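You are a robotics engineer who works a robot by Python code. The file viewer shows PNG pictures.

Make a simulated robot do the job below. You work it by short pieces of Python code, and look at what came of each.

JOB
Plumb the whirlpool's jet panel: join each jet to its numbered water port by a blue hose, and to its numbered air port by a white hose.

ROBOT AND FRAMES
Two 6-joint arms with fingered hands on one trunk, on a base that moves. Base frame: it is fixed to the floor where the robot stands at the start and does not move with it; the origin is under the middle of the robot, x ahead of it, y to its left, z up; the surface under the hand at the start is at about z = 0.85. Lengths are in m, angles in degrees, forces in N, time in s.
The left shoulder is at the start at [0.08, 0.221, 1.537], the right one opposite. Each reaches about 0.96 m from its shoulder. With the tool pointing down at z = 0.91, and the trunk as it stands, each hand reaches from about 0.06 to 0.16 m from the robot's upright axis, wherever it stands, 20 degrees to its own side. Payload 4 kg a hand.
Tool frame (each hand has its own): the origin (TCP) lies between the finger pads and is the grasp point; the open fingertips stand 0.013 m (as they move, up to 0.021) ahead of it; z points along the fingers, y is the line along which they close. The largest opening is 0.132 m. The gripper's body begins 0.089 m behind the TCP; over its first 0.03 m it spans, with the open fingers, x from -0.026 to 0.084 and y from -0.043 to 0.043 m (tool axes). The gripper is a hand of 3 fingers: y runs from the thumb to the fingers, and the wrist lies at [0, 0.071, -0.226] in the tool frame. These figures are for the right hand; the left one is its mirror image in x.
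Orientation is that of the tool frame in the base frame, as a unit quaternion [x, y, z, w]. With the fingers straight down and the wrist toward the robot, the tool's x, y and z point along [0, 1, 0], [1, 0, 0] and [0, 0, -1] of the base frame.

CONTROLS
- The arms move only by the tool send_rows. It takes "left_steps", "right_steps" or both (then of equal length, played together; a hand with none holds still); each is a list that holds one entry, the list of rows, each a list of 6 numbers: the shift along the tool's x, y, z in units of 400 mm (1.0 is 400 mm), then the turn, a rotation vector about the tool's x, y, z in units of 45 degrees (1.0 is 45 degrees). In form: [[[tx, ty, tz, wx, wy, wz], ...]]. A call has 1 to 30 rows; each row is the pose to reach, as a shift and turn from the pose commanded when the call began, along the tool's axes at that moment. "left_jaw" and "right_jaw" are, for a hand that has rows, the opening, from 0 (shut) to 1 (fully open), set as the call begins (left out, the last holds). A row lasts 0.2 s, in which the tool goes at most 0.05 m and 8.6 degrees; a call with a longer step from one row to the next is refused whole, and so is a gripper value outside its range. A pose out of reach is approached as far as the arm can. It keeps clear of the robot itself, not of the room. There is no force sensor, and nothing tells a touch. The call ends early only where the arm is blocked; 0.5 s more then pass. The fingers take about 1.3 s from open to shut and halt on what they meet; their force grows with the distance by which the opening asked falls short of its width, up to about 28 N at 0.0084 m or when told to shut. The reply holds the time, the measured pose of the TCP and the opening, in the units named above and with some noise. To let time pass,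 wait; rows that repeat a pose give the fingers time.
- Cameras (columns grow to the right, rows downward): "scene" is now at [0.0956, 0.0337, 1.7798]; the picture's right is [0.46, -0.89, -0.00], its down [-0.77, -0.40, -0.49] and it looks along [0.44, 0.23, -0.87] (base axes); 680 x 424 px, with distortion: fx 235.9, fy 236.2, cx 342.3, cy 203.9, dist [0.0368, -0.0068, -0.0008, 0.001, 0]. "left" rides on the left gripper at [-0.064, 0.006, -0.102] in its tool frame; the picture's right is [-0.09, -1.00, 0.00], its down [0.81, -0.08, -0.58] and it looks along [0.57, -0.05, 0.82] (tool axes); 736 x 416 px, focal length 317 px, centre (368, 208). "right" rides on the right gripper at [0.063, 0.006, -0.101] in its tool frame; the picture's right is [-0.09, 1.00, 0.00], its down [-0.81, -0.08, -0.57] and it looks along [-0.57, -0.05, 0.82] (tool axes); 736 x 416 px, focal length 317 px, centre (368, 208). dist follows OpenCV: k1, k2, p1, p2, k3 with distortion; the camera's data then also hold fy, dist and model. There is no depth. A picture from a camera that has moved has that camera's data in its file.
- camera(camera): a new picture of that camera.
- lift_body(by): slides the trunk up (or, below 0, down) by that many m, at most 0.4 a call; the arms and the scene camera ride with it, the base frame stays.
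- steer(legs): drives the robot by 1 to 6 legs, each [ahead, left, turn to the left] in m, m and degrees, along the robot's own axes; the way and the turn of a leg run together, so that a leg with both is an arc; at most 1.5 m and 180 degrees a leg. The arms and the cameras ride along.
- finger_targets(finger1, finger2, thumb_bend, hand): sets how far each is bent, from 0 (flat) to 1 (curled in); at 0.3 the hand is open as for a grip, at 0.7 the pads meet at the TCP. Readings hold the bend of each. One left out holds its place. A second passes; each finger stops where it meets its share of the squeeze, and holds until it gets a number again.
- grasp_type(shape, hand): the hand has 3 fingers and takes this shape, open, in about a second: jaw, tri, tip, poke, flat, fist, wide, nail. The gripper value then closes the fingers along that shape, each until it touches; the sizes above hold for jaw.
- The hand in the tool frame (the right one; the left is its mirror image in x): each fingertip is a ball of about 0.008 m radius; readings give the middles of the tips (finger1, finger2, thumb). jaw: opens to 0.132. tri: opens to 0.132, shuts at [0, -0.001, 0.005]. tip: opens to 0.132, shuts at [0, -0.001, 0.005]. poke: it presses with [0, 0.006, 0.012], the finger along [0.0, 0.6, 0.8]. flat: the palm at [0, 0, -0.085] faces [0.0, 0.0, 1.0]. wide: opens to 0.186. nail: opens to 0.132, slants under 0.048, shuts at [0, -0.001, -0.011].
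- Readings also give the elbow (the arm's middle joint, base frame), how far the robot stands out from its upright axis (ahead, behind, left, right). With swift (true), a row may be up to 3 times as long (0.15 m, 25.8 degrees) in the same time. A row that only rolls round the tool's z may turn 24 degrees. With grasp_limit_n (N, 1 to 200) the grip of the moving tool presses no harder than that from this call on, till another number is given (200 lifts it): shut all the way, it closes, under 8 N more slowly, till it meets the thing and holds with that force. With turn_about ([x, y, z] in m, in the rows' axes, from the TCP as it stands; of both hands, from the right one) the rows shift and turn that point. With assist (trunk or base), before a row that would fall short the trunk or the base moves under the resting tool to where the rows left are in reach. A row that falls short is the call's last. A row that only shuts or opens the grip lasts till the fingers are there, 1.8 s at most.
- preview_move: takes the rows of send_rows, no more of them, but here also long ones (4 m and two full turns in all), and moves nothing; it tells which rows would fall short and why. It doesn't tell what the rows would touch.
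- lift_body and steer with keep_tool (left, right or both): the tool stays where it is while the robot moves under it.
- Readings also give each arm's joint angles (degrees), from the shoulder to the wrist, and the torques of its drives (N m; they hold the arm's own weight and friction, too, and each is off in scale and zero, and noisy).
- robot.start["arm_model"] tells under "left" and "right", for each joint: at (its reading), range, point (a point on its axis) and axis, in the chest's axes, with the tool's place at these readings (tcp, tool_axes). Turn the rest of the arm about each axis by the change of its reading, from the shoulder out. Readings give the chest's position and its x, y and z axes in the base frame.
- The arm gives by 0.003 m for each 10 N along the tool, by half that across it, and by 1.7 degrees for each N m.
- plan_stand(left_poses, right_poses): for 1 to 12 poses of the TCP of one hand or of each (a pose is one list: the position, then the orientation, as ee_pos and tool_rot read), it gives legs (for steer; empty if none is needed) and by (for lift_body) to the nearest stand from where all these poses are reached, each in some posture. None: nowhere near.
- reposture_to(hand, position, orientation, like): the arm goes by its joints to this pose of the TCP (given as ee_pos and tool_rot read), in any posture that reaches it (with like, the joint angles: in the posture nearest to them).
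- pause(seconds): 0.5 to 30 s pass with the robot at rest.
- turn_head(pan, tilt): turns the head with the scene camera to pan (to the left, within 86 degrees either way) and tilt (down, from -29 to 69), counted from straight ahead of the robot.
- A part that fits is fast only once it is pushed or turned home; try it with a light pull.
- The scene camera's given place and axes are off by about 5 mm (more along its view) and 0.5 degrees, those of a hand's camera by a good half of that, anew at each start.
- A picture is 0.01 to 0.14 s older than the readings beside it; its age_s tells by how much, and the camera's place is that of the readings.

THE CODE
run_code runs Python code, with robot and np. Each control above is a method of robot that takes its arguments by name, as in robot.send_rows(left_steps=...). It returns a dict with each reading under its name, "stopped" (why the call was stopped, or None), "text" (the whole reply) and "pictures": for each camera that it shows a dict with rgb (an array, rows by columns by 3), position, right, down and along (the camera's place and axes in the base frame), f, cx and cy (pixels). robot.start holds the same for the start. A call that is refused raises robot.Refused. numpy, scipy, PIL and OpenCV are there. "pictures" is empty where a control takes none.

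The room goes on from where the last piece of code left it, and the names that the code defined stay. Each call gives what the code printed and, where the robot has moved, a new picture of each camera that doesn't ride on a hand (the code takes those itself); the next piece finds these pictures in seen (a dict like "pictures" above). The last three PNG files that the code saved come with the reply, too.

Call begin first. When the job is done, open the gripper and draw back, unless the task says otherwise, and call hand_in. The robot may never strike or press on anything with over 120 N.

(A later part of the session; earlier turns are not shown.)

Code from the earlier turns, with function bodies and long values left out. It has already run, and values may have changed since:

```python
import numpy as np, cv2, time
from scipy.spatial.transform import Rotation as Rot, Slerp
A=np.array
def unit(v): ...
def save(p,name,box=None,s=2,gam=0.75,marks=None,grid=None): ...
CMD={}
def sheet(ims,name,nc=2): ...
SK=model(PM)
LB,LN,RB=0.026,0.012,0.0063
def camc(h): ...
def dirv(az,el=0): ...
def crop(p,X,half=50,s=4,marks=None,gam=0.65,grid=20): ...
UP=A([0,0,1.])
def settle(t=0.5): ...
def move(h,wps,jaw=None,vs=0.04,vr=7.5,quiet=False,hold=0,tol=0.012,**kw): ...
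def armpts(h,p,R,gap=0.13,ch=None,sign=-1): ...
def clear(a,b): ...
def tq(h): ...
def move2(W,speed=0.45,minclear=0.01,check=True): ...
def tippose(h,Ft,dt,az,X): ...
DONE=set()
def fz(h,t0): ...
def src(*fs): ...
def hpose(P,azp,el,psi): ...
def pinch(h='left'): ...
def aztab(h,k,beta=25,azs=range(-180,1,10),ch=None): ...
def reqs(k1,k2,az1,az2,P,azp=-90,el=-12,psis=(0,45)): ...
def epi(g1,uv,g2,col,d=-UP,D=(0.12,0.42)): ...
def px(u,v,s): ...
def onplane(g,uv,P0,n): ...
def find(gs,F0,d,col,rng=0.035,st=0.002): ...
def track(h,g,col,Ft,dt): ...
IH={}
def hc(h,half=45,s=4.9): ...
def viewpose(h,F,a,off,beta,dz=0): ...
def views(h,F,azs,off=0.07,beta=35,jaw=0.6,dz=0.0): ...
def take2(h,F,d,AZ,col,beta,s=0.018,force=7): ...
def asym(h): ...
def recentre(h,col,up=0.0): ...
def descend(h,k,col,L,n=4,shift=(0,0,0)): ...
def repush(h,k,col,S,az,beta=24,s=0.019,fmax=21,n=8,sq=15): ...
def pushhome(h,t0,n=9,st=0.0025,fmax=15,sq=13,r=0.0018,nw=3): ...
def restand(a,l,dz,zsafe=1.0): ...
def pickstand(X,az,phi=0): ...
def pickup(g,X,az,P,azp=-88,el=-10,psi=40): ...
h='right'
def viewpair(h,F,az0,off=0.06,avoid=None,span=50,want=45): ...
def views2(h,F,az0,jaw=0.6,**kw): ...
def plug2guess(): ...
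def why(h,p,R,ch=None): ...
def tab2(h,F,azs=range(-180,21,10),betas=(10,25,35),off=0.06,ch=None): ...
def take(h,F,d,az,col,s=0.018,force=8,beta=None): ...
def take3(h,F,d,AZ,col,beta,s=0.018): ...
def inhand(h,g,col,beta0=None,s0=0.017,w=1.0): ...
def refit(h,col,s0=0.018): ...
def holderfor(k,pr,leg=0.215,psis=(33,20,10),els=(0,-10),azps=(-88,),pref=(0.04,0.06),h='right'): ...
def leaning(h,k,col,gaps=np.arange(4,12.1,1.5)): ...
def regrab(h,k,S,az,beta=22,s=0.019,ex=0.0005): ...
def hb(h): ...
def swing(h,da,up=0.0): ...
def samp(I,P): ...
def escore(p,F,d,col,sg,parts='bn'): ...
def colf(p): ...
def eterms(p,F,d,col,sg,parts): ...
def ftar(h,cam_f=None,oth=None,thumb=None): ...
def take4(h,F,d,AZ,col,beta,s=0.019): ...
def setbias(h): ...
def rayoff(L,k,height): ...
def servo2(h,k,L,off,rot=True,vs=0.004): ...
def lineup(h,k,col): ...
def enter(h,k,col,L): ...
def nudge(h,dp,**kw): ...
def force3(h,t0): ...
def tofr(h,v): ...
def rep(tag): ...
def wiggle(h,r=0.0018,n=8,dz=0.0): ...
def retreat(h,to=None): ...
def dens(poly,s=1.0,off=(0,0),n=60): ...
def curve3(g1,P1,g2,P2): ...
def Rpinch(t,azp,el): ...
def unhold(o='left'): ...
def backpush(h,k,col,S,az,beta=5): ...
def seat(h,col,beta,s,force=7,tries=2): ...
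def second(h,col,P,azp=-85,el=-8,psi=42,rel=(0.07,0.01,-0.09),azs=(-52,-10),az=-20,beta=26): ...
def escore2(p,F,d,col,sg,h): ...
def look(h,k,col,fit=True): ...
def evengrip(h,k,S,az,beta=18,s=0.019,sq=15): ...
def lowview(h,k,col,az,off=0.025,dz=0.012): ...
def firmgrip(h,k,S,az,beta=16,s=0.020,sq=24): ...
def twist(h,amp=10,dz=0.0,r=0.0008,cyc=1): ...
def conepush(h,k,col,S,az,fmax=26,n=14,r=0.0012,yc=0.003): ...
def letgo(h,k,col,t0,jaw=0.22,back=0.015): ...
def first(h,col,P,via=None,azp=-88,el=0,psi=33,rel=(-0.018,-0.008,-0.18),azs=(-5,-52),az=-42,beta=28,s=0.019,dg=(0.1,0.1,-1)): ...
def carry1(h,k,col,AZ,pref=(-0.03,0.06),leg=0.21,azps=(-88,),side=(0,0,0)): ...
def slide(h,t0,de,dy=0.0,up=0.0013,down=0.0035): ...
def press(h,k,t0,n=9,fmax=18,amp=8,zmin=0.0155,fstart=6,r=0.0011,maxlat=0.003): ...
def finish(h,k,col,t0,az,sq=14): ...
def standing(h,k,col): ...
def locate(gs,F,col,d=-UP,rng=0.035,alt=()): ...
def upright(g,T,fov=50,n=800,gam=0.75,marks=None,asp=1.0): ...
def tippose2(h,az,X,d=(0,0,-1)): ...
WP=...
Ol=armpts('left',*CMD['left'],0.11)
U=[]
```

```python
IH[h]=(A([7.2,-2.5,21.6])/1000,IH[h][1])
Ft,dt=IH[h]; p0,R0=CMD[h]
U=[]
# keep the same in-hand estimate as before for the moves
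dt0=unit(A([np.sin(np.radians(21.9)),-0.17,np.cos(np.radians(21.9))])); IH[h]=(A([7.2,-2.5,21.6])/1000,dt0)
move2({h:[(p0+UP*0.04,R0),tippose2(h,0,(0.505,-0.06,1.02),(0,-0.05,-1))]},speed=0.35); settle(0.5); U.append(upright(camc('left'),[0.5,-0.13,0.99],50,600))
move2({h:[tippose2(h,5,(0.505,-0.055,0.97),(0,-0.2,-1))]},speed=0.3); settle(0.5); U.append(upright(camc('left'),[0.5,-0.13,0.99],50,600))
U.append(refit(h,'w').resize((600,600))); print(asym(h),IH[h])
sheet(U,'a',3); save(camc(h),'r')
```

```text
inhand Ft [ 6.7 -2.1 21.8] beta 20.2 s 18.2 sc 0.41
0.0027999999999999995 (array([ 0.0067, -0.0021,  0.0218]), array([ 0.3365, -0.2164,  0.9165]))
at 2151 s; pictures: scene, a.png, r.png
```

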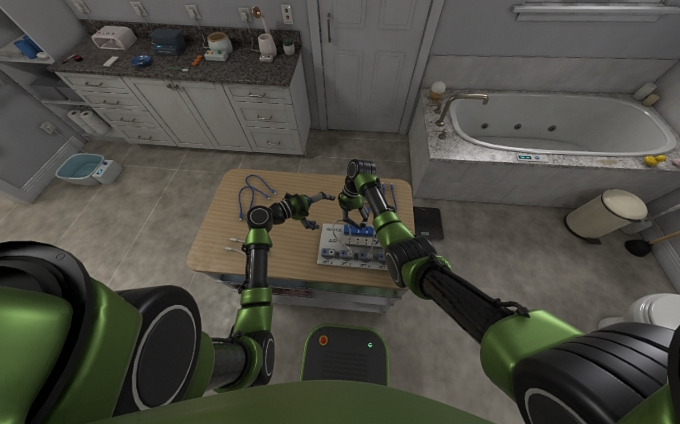

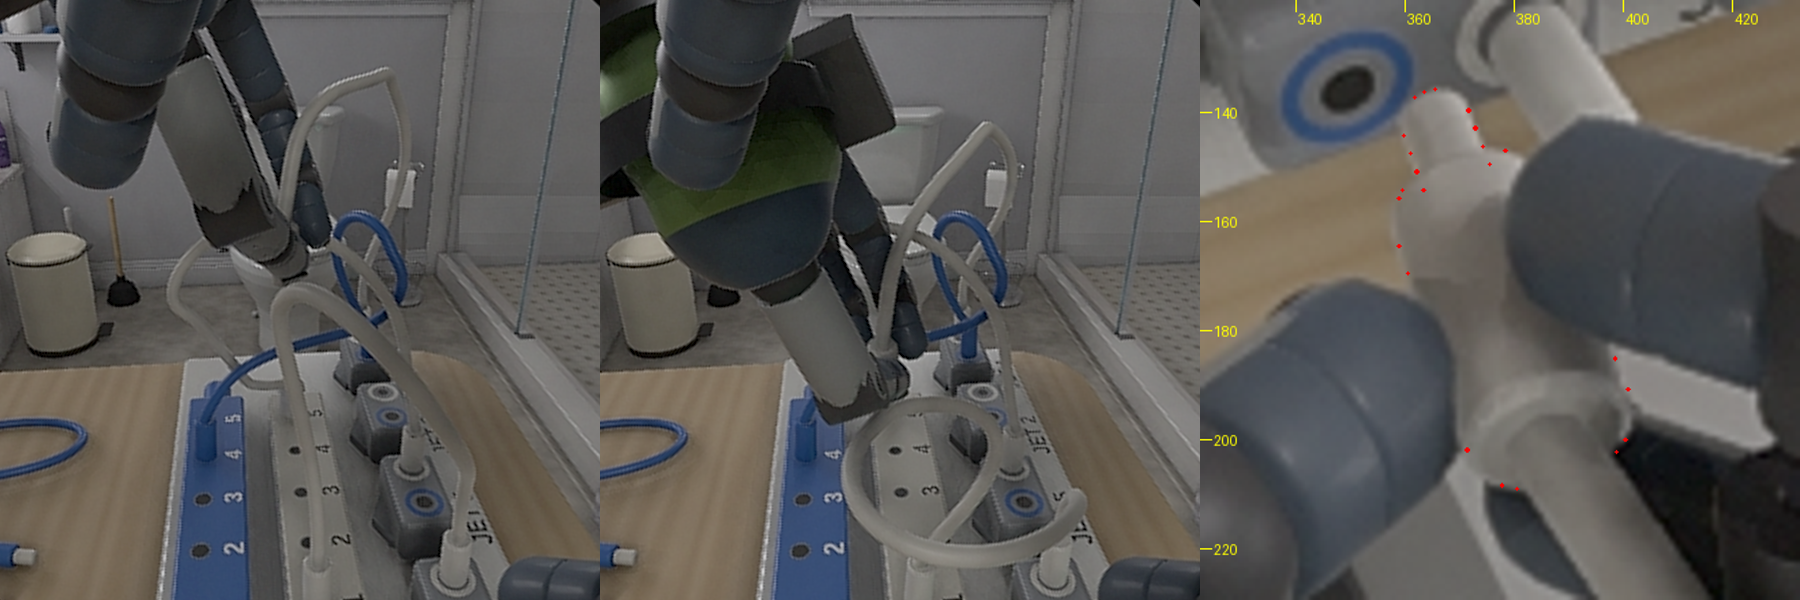

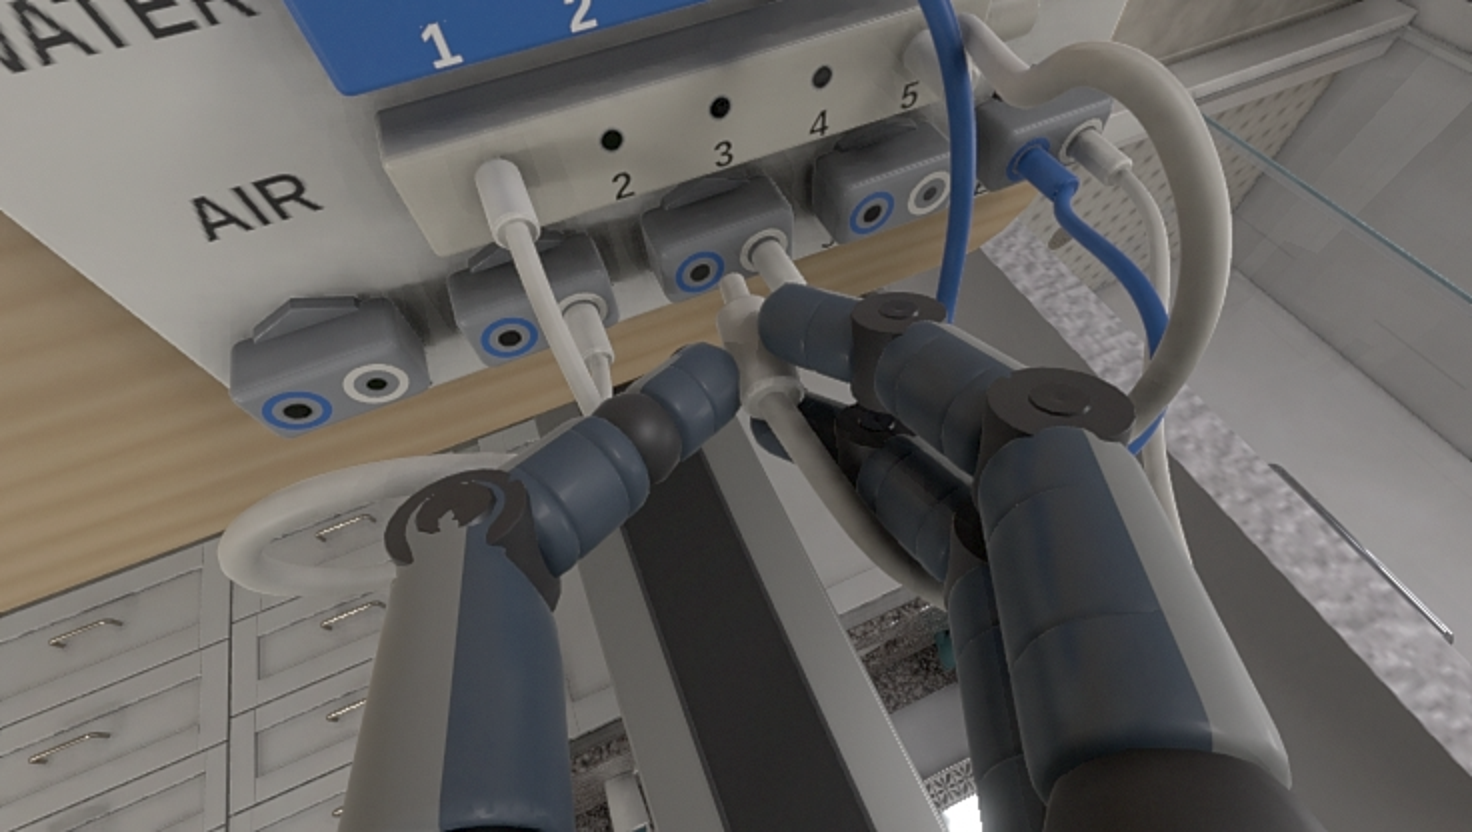

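```python
U=[]
move2({h:[tippose2(h,8,(0.503,-0.08,0.94),(0,-0.17,-1)),tippose2(h,10,(0.502,-0.10,0.922),(0,-0.1,-1))]},speed=0.25); settle(0.5); U.append(upright(camc('left'),[0.5,-0.13,0.97],50,600))
move2({h:[tippose2(h,12,SK['A4']+UP*0.018)]},speed=0.25); settle(0.5); U.append(upright(camc('left'),[0.5,-0.13,0.97],50,600))
U.append(refit(h,'w').resize((600,600))); print(asym(h),IH[h])
sheet(U,'a',3); save(camc(h),'r')
```

```text
inhand Ft [ 5.9 -1.9 22.5] beta 17.3 s 18.6 sc 0.35
0.0036 (array([ 0.0059, -0.0019,  0.0225]), array([ 0.2913, -0.2074,  0.9339]))
at 2156 s; pictures: scene, a.png, r.png
```

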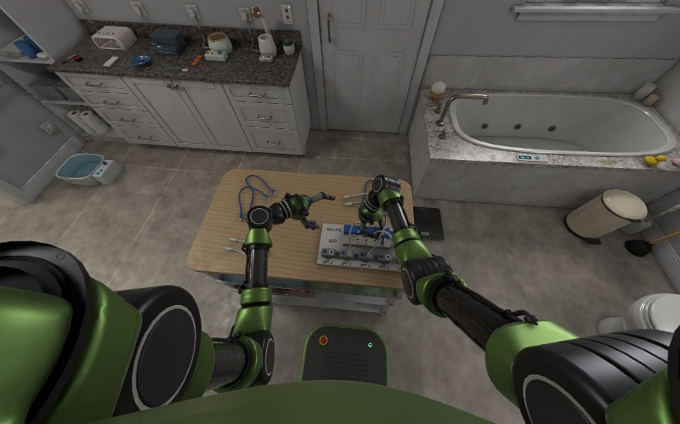

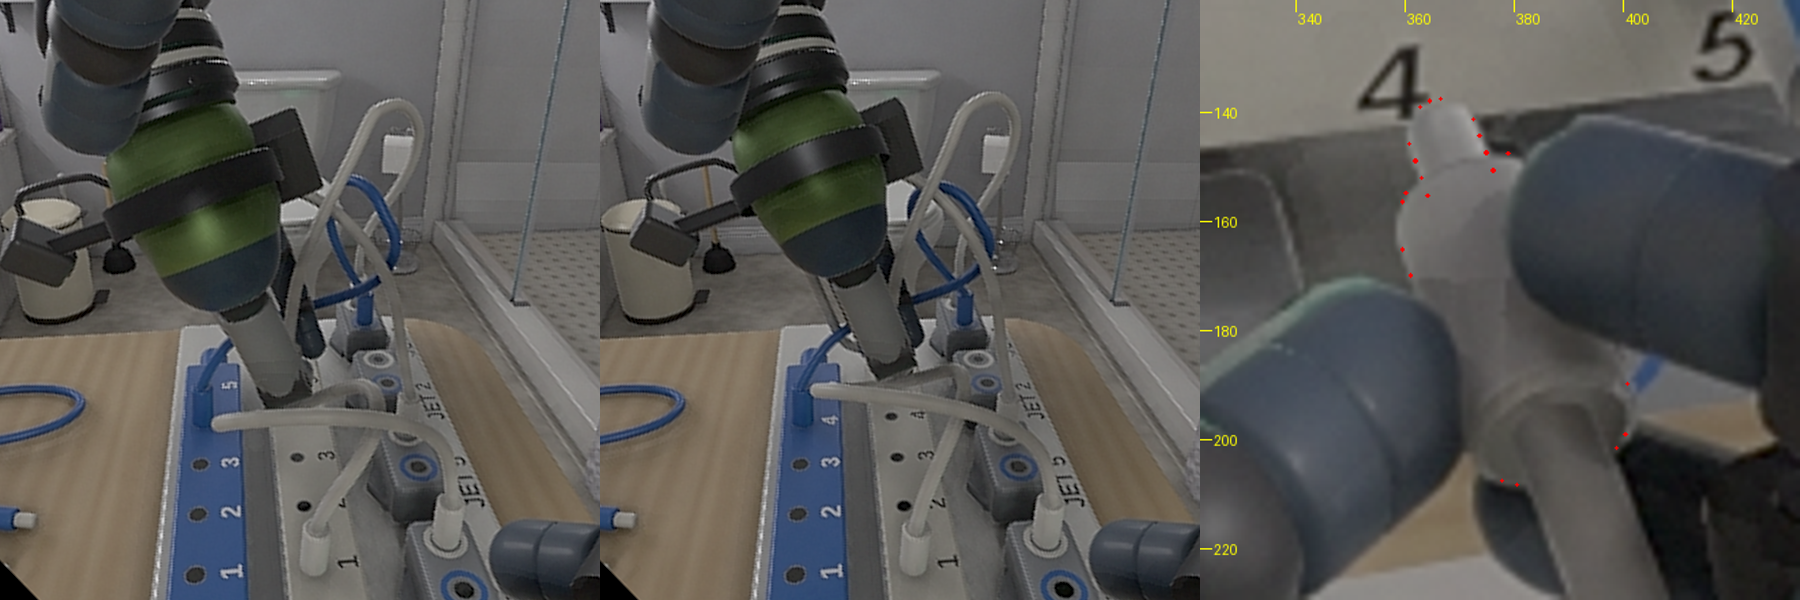

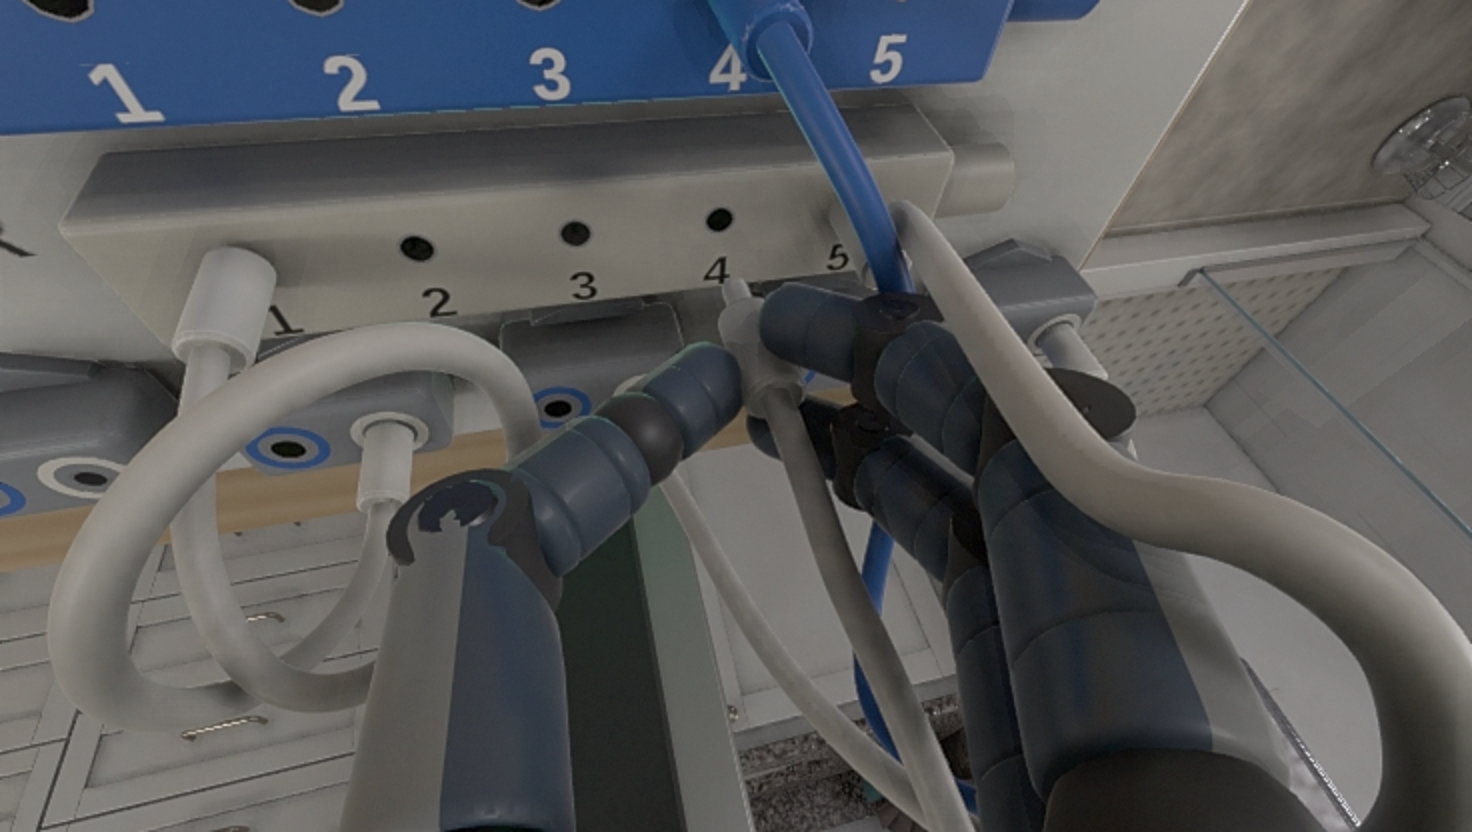

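```python
k='A4'; col='w'
L,ims=lineup(h,k,col); sheet(ims,'a',3)
```

```text
A4 n=6 tip [-1.5  1.9 22.3] tilt [-2.9 -1. ] beta 17.3 Ft [ 5.9 -1.9 22.5] sc 0.36
A4 n=5 tip [-0.4 -0.2  7. ] tilt [1.3 0.3] beta 18.7 Ft [ 6.4 -1.9 22.4] sc 0.32
asym 3.6
at 2157 s; pictures: scene, a.png
```

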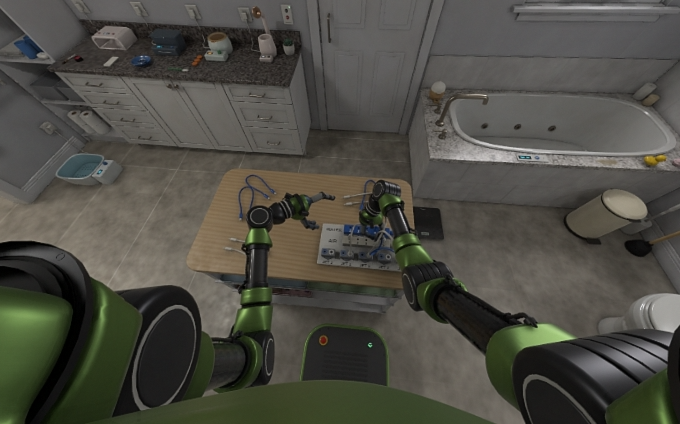

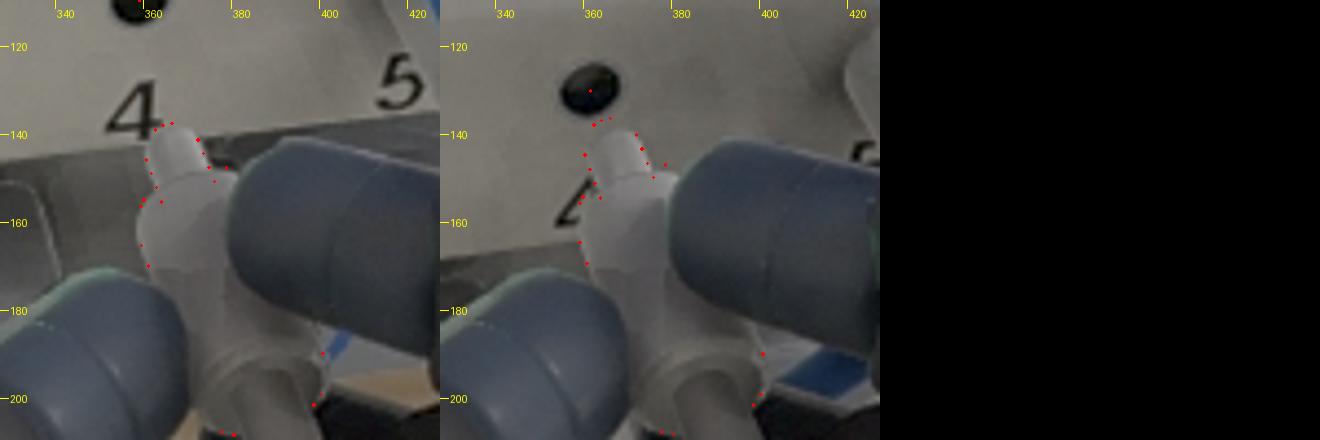

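```python
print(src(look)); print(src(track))
IH[h]=(A([5.7,-1.7,22.4])/1000,unit(A([0.28,-0.197,0.937])))
L=look(h,k,col,fit=False); ims=[L['im']]
L2=look(h,k,col); ims.append(L2['im']); sheet(ims,'a',3)
```

```text
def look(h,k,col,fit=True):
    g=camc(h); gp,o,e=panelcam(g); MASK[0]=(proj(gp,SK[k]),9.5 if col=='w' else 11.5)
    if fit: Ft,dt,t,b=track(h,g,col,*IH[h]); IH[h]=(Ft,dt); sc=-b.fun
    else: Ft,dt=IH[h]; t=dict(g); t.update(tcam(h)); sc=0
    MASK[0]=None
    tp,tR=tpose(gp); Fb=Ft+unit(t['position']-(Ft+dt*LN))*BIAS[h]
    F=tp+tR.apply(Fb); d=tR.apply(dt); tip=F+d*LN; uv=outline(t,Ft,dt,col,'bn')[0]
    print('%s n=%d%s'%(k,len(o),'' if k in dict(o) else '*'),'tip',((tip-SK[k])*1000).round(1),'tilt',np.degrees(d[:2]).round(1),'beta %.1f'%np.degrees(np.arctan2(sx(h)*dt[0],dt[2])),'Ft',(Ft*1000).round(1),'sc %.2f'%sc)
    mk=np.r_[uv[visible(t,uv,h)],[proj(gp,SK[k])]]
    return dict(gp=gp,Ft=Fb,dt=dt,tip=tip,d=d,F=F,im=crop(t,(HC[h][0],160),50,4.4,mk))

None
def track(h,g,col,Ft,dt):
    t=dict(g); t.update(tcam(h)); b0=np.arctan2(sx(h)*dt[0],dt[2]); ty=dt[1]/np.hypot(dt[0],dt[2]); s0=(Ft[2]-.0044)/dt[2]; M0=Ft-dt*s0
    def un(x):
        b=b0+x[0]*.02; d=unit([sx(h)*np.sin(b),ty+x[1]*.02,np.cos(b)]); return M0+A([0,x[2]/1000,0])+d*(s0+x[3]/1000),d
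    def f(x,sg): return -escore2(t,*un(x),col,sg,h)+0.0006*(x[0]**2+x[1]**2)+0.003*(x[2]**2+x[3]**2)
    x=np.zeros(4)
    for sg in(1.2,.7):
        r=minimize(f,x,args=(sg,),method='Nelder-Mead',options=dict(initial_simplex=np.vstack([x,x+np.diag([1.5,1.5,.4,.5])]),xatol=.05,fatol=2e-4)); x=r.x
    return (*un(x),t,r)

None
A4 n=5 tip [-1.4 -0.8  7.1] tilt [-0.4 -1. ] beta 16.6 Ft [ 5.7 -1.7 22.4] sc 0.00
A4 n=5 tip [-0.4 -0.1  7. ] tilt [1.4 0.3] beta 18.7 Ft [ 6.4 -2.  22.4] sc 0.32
at 2157 s; pictures: a.png
```

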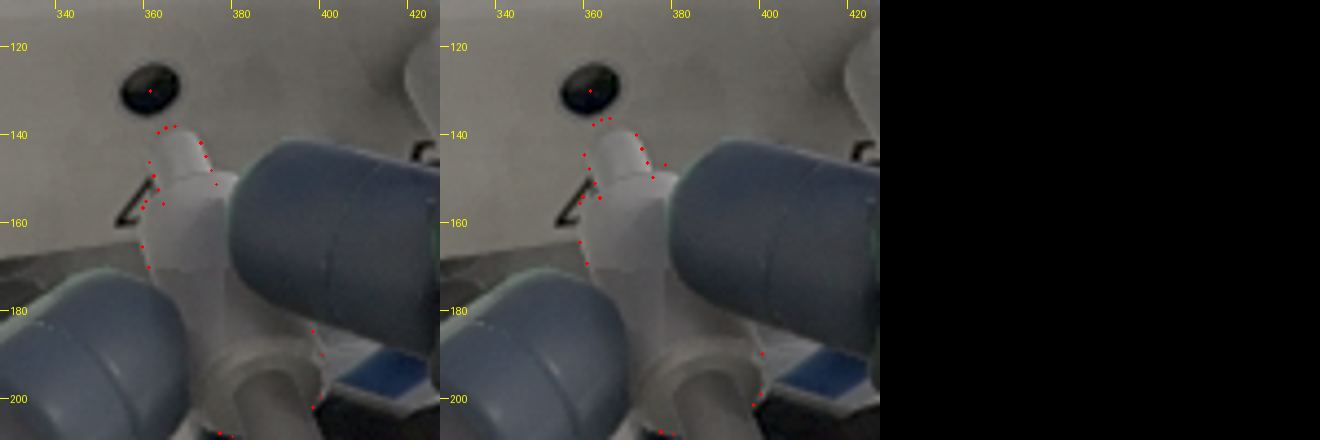

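```python
def enter(h,k,col,L,fit=True):
    servo2(h,k,L,rayoff(L,k,0.003),rot=False); L=look(h,k,col,fit=fit); ims=[L['im']]; t0=tq(h)
    servo2(h,k,L,rayoff(L,k,0.001),rot=False,vs=0.002); L=look(h,k,col,fit=False); ims.append(L['im']); fs=[fz(h,t0)]
    tgt=rayoff(L,k,-0.0012); dp=SK[k]+tgt-L['tip']
    if np.linalg.norm(dp+rayoff(L,k,0.0022))>0.0025: dp=-rayoff(L,k,0.0022)
    nudge(h,dp,vs=0.002,quiet=True); settle(); fs.append(fz(h,t0)); ims.append(hc(h))
    nudge(h,[0,0,-0.0018],vs=0.002,quiet=True); settle(); fs.append(fz(h,t0)); ims.append(hc(h))
    if fs[-1]<3.5:
        nudge(h,[-tgt[0]*.7,-tgt[1]*.7,-0.002],vs=0.002,quiet=True); settle(); fs.append(fz(h,t0)); ims.append(hc(h))
    print('forces',np.round(fs,1)); return t0,ims
IH[h]=(A([5.6,-1.7,22.4])/1000,unit(A([0.275,-0.193,0.94])))
L=look(h,k,col,fit=False)
t0,ims=enter(h,k,col,L,fit=False); sheet([i.resize((400,400)) for i in ims],'a',3)
```

```text
A4 n=5 tip [-1.4 -0.9  7.3] tilt [-0.6 -1.4] beta 16.3 Ft [ 5.6 -1.7 22.4] sc 0.00
A4 n=5* tip [2.8 0.4 4. ] tilt [-0.6 -1.4] beta 16.3 Ft [ 5.6 -1.7 22.4] sc 0.00
A4 n=5* tip [1.4 0.5 1.6] tilt [-0.5 -1.4] beta 16.3 Ft [ 5.6 -1.7 22.4] sc 0.00
forces [1.5 3.8 5.5]
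at 2163 s; pictures: scene, a.png
```

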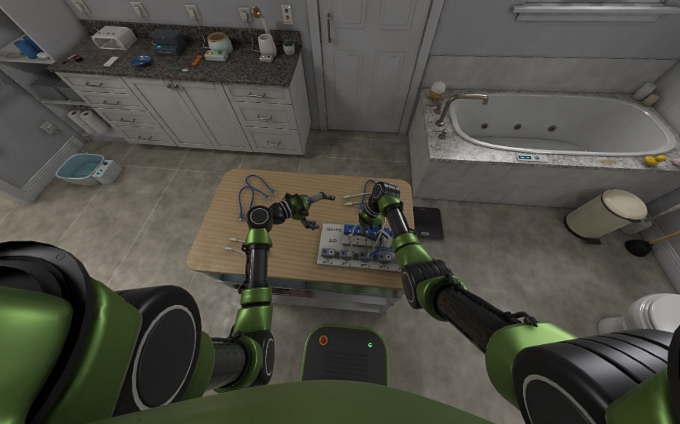

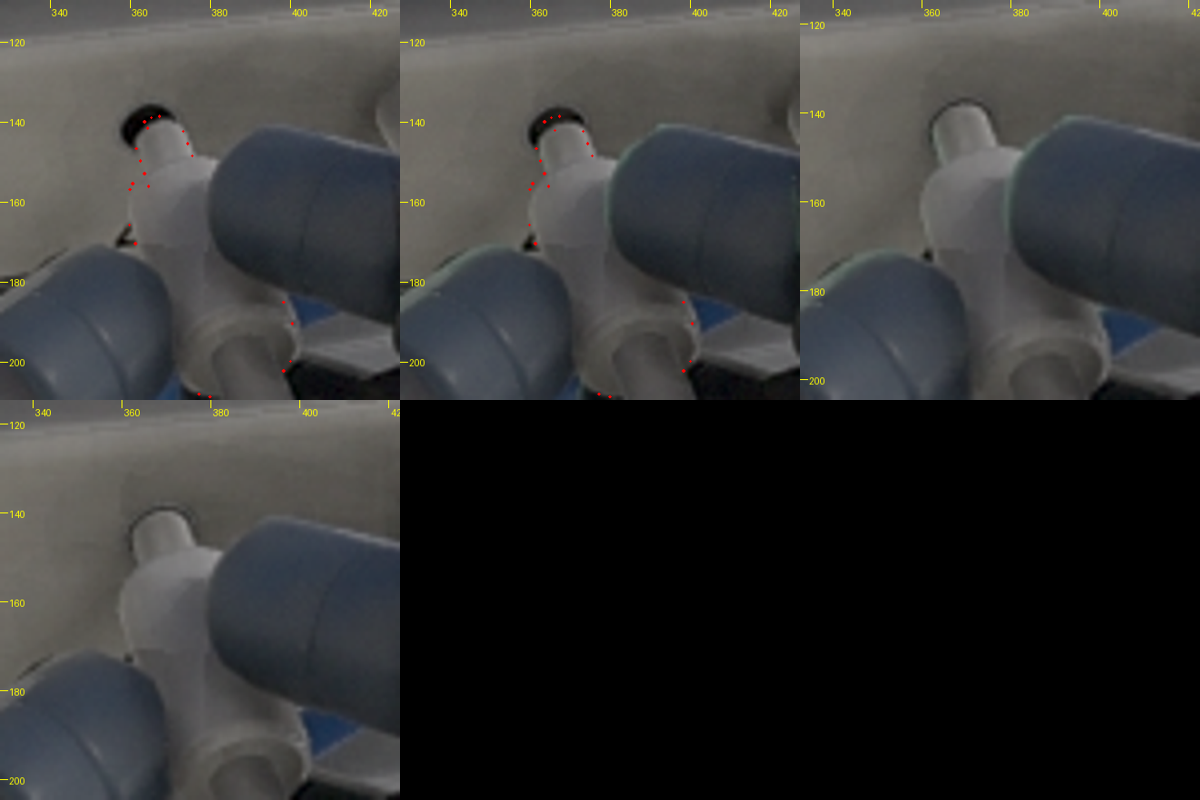

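```python
ims=press(h,k,t0,n=2,fmax=8,fstart=2); sheet([i.resize((440,440)) for i in ims],'a',3); save(camc(h),'r')
```

```text
3(1,-1)z27 5(2,-0)z25 [[0.0119, 0.0084, 0.0054], [-0.0117, 0.0044, 0.0043], [0.0002, -0.0107, 0.003]]
at 2169 s; pictures: scene, a.png, r.png
```

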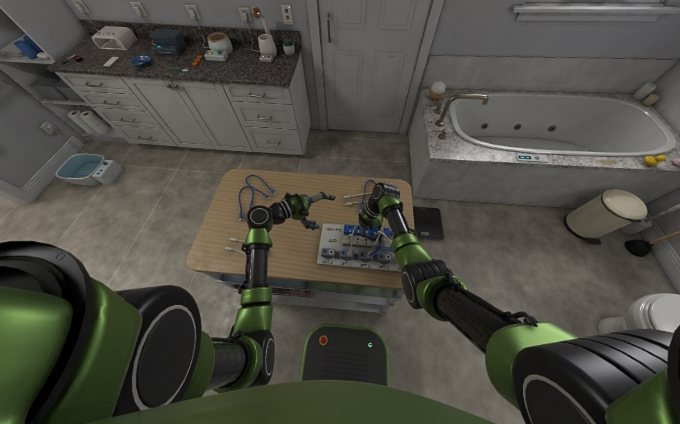

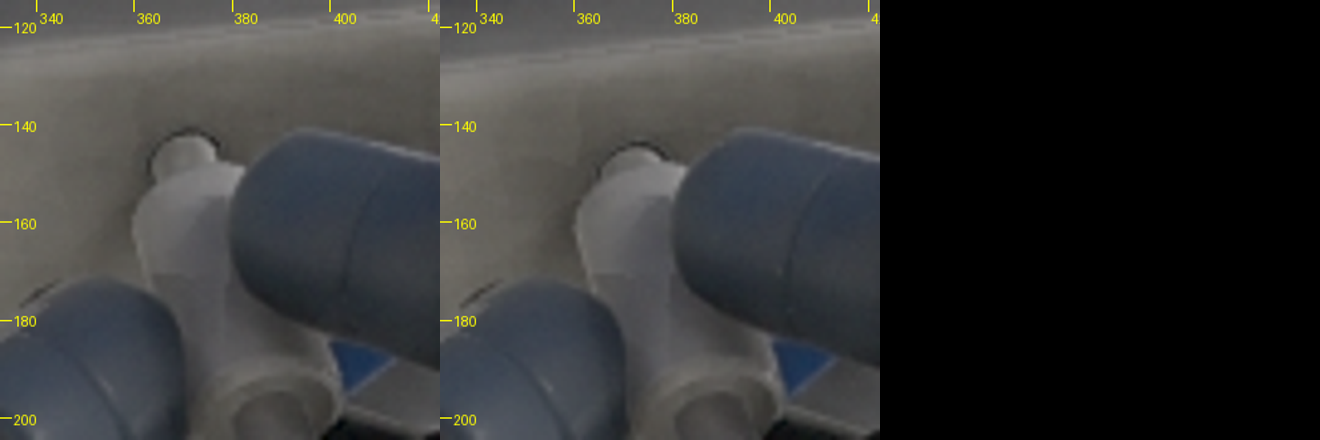

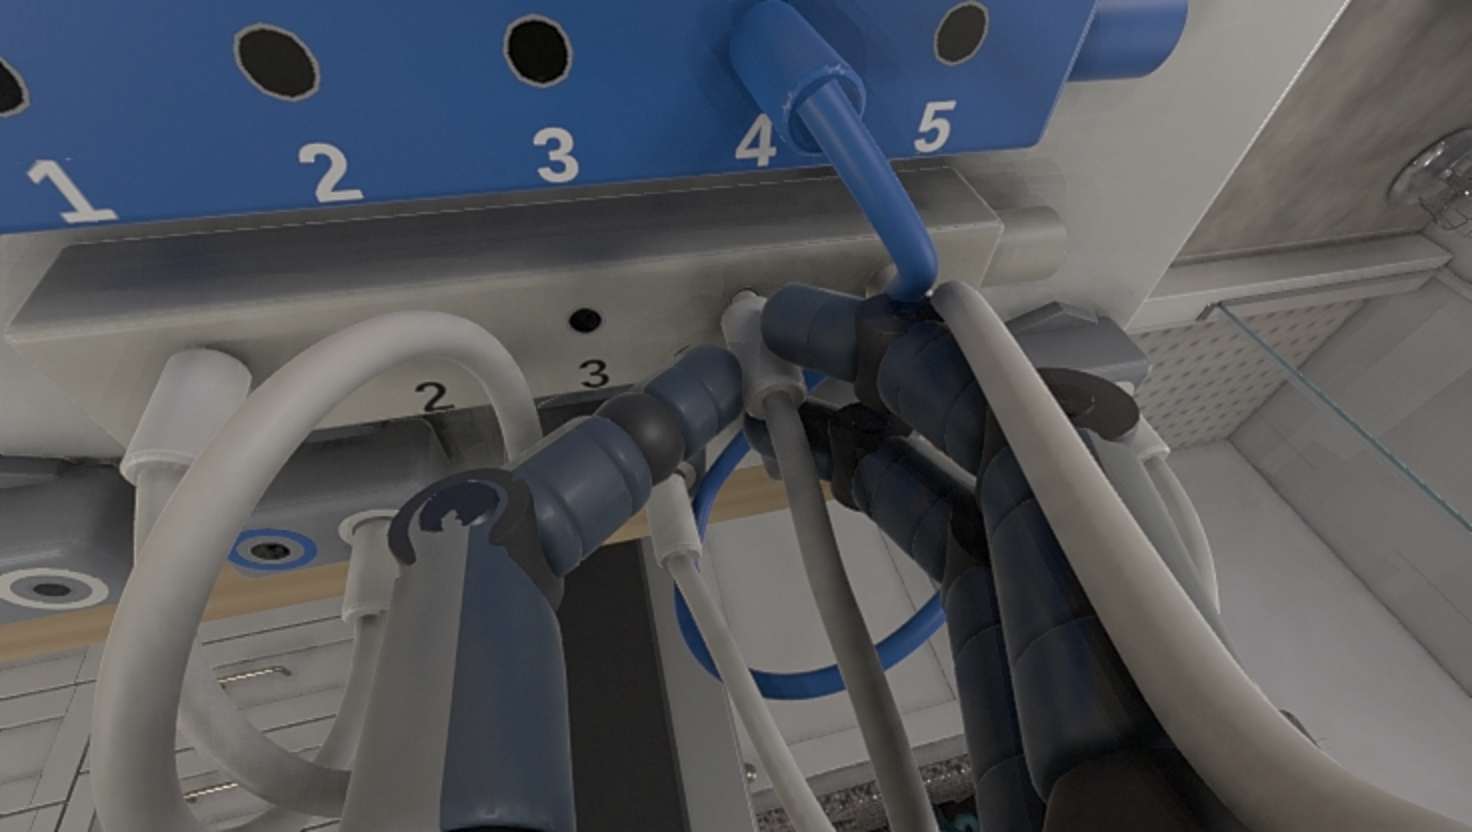

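```python
move(h,CMD[h],jaw=0,hold=3,grasp_limit_n=14,quiet=True); settle()
ims=press(h,k,t0,n=6,fmax=18,amp=6); sheet([i.resize((330,330)) for i in ims],'a',4); save(camc(h),'r')
```

```text
10(2,-1)z23 10(2,0)z22 13(2,-0)z20 12(1,-1)z17 14(-1,-2)z17 17(-2,-0)z16 [[0.0125, 0.0099, 0.0057], [-0.0111, 0.002, 0.0031], [0.0007, -0.0069, 0.0009]]
at 2188 s; pictures: scene, a.png, r.png
```

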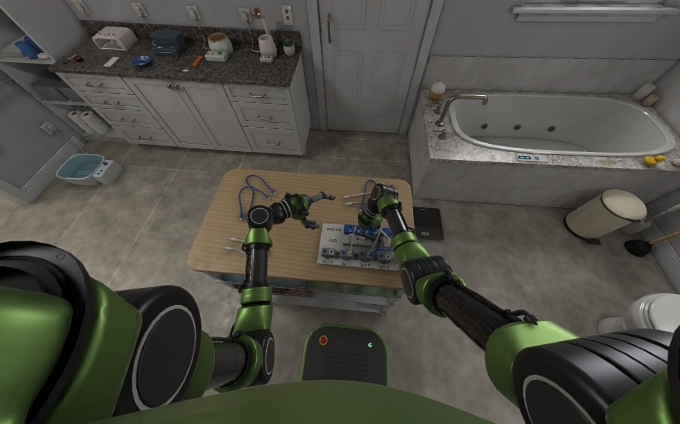

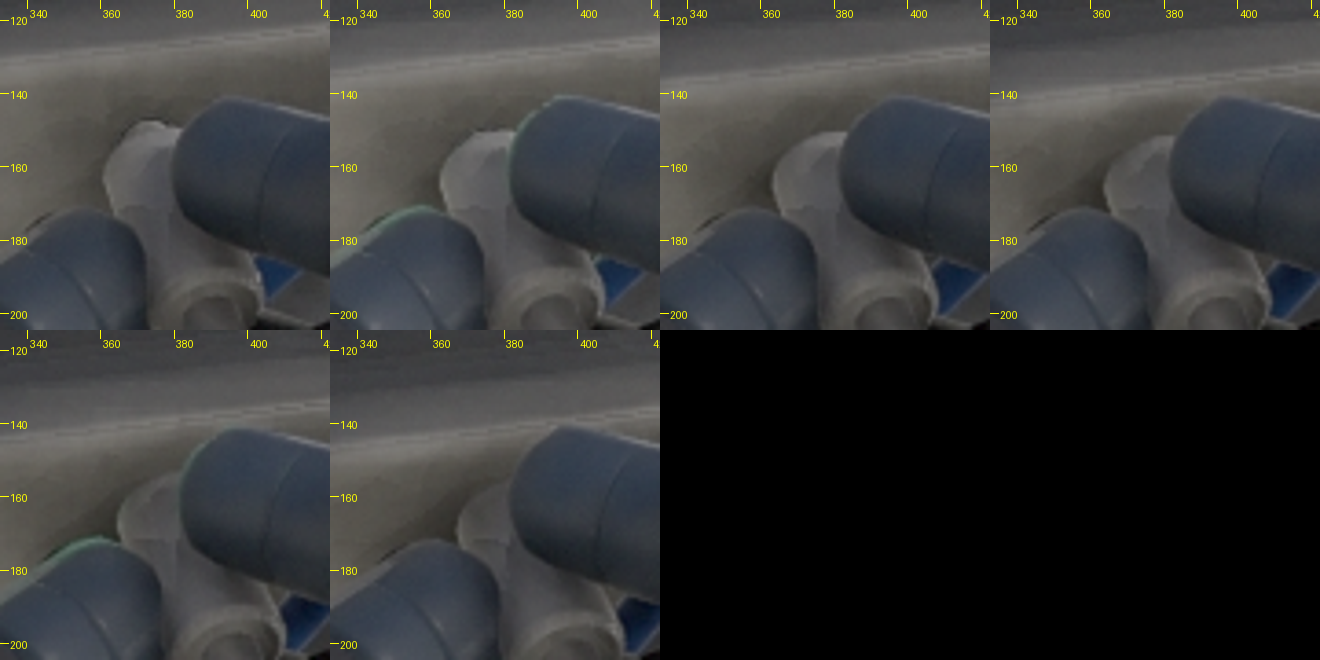

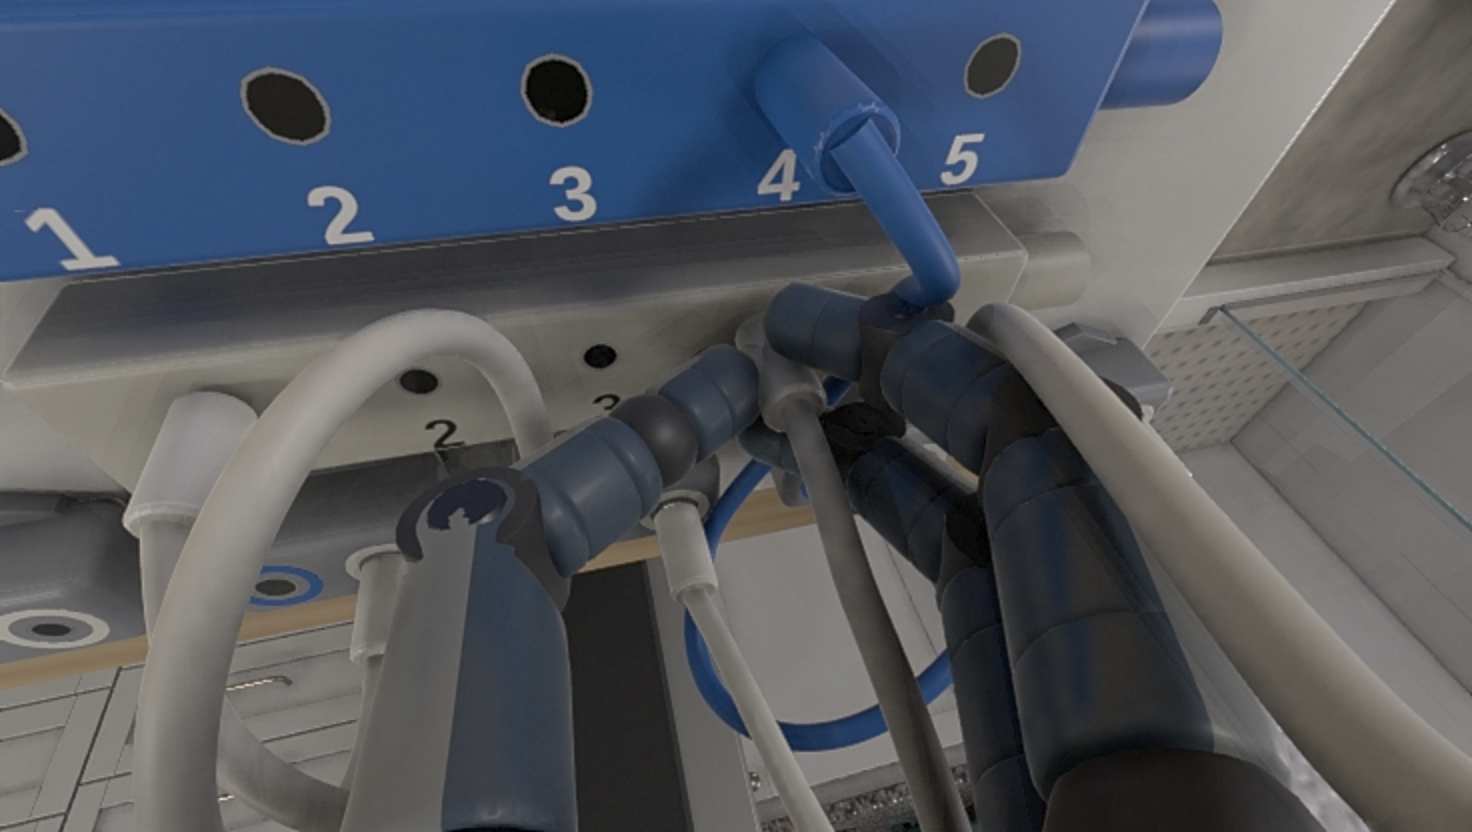

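```python
S,ims=letgo(h,k,col,t0,jaw=0.2); sheet([i.resize((440,440)) for i in ims]+[crop(S['gp'],SK[k]+UP*0.008,30,7.3)],'a',3); save(S['gp'],'r')
```

```text
standing A4 n=5 gap 0.1 mm tilt [-1.2  0. ] off [0.  0.1] sc 0.37
at 2193 s; pictures: scene, a.png, r.png
```

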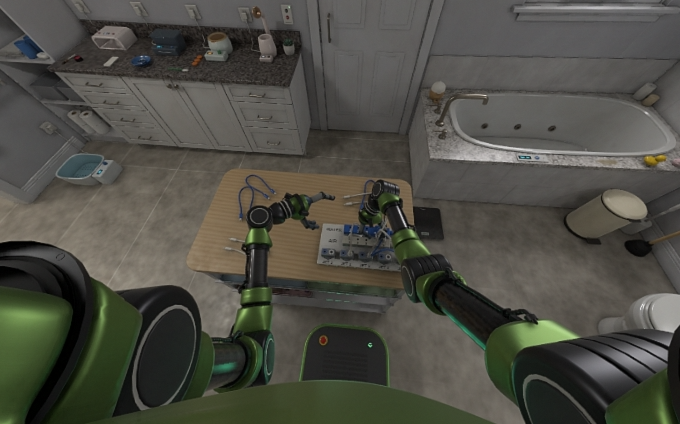

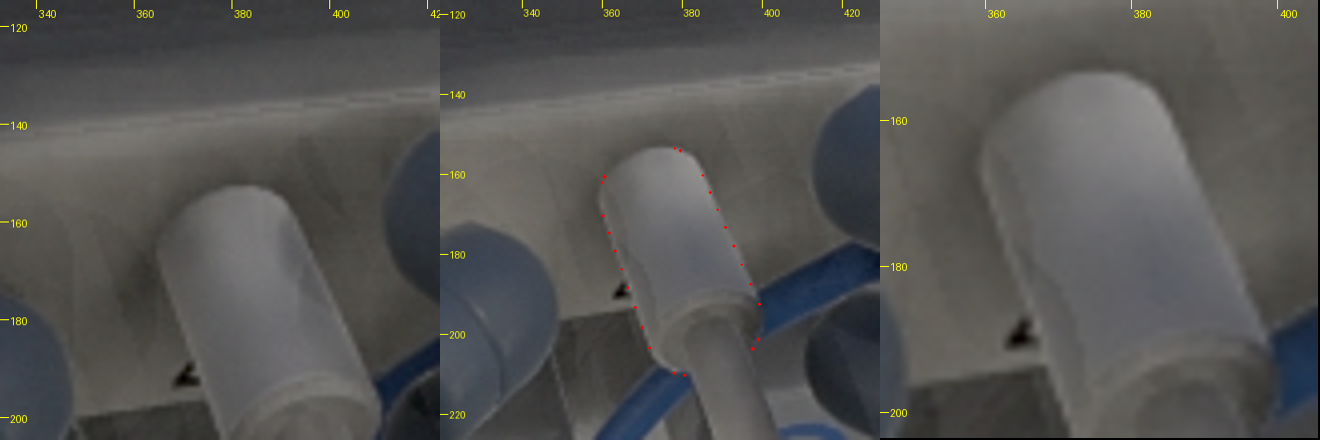

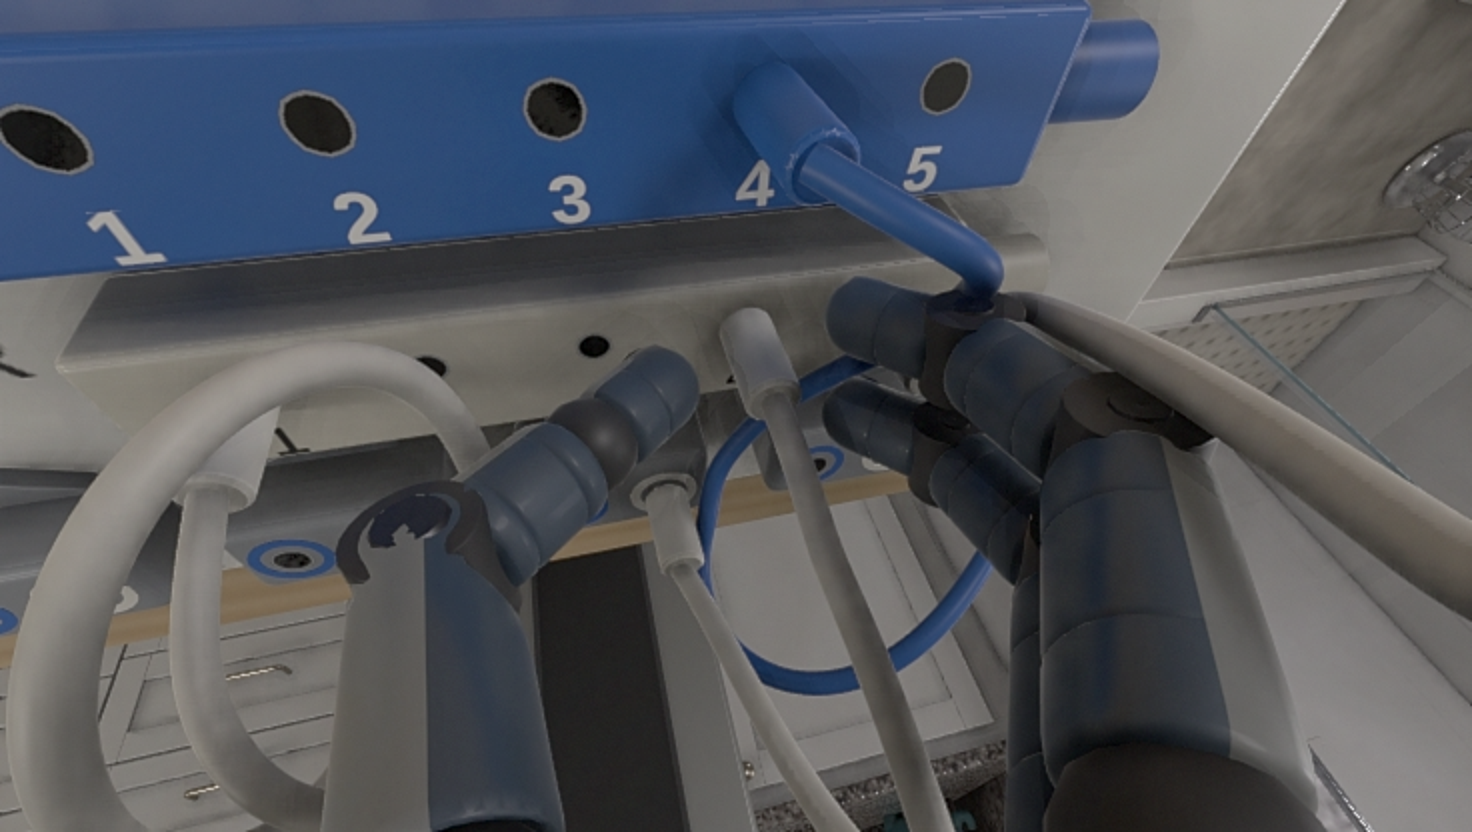

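```python
DONE.add('A4')
p0,R0=CMD[h]; e=dirv(12)
move2({h:[(p0+e*0.015+UP*0.03+A([0,0.006,0]),R0),(p0+e*0.04+UP*0.075+A([0,0.01,0]),R0)]},speed=0.3); settle(0.5); g1=camc(h); save(g1,'r')
U=[upright(camc('left'),[0.5,-0.13,0.97],55,660)]
move2({h:[(p0+e*0.08+UP*0.14+A([0,0.0,0]),R0)]},speed=0.35); settle(0.7)
U.append(upright(camc('left'),[0.5,-0.13,0.97],55,660)); sheet(U,'a',2); g2=camc(h); save(g2,'r2')
```

```text
at 2198 s; pictures: scene, r.png, a.png, r2.png
```

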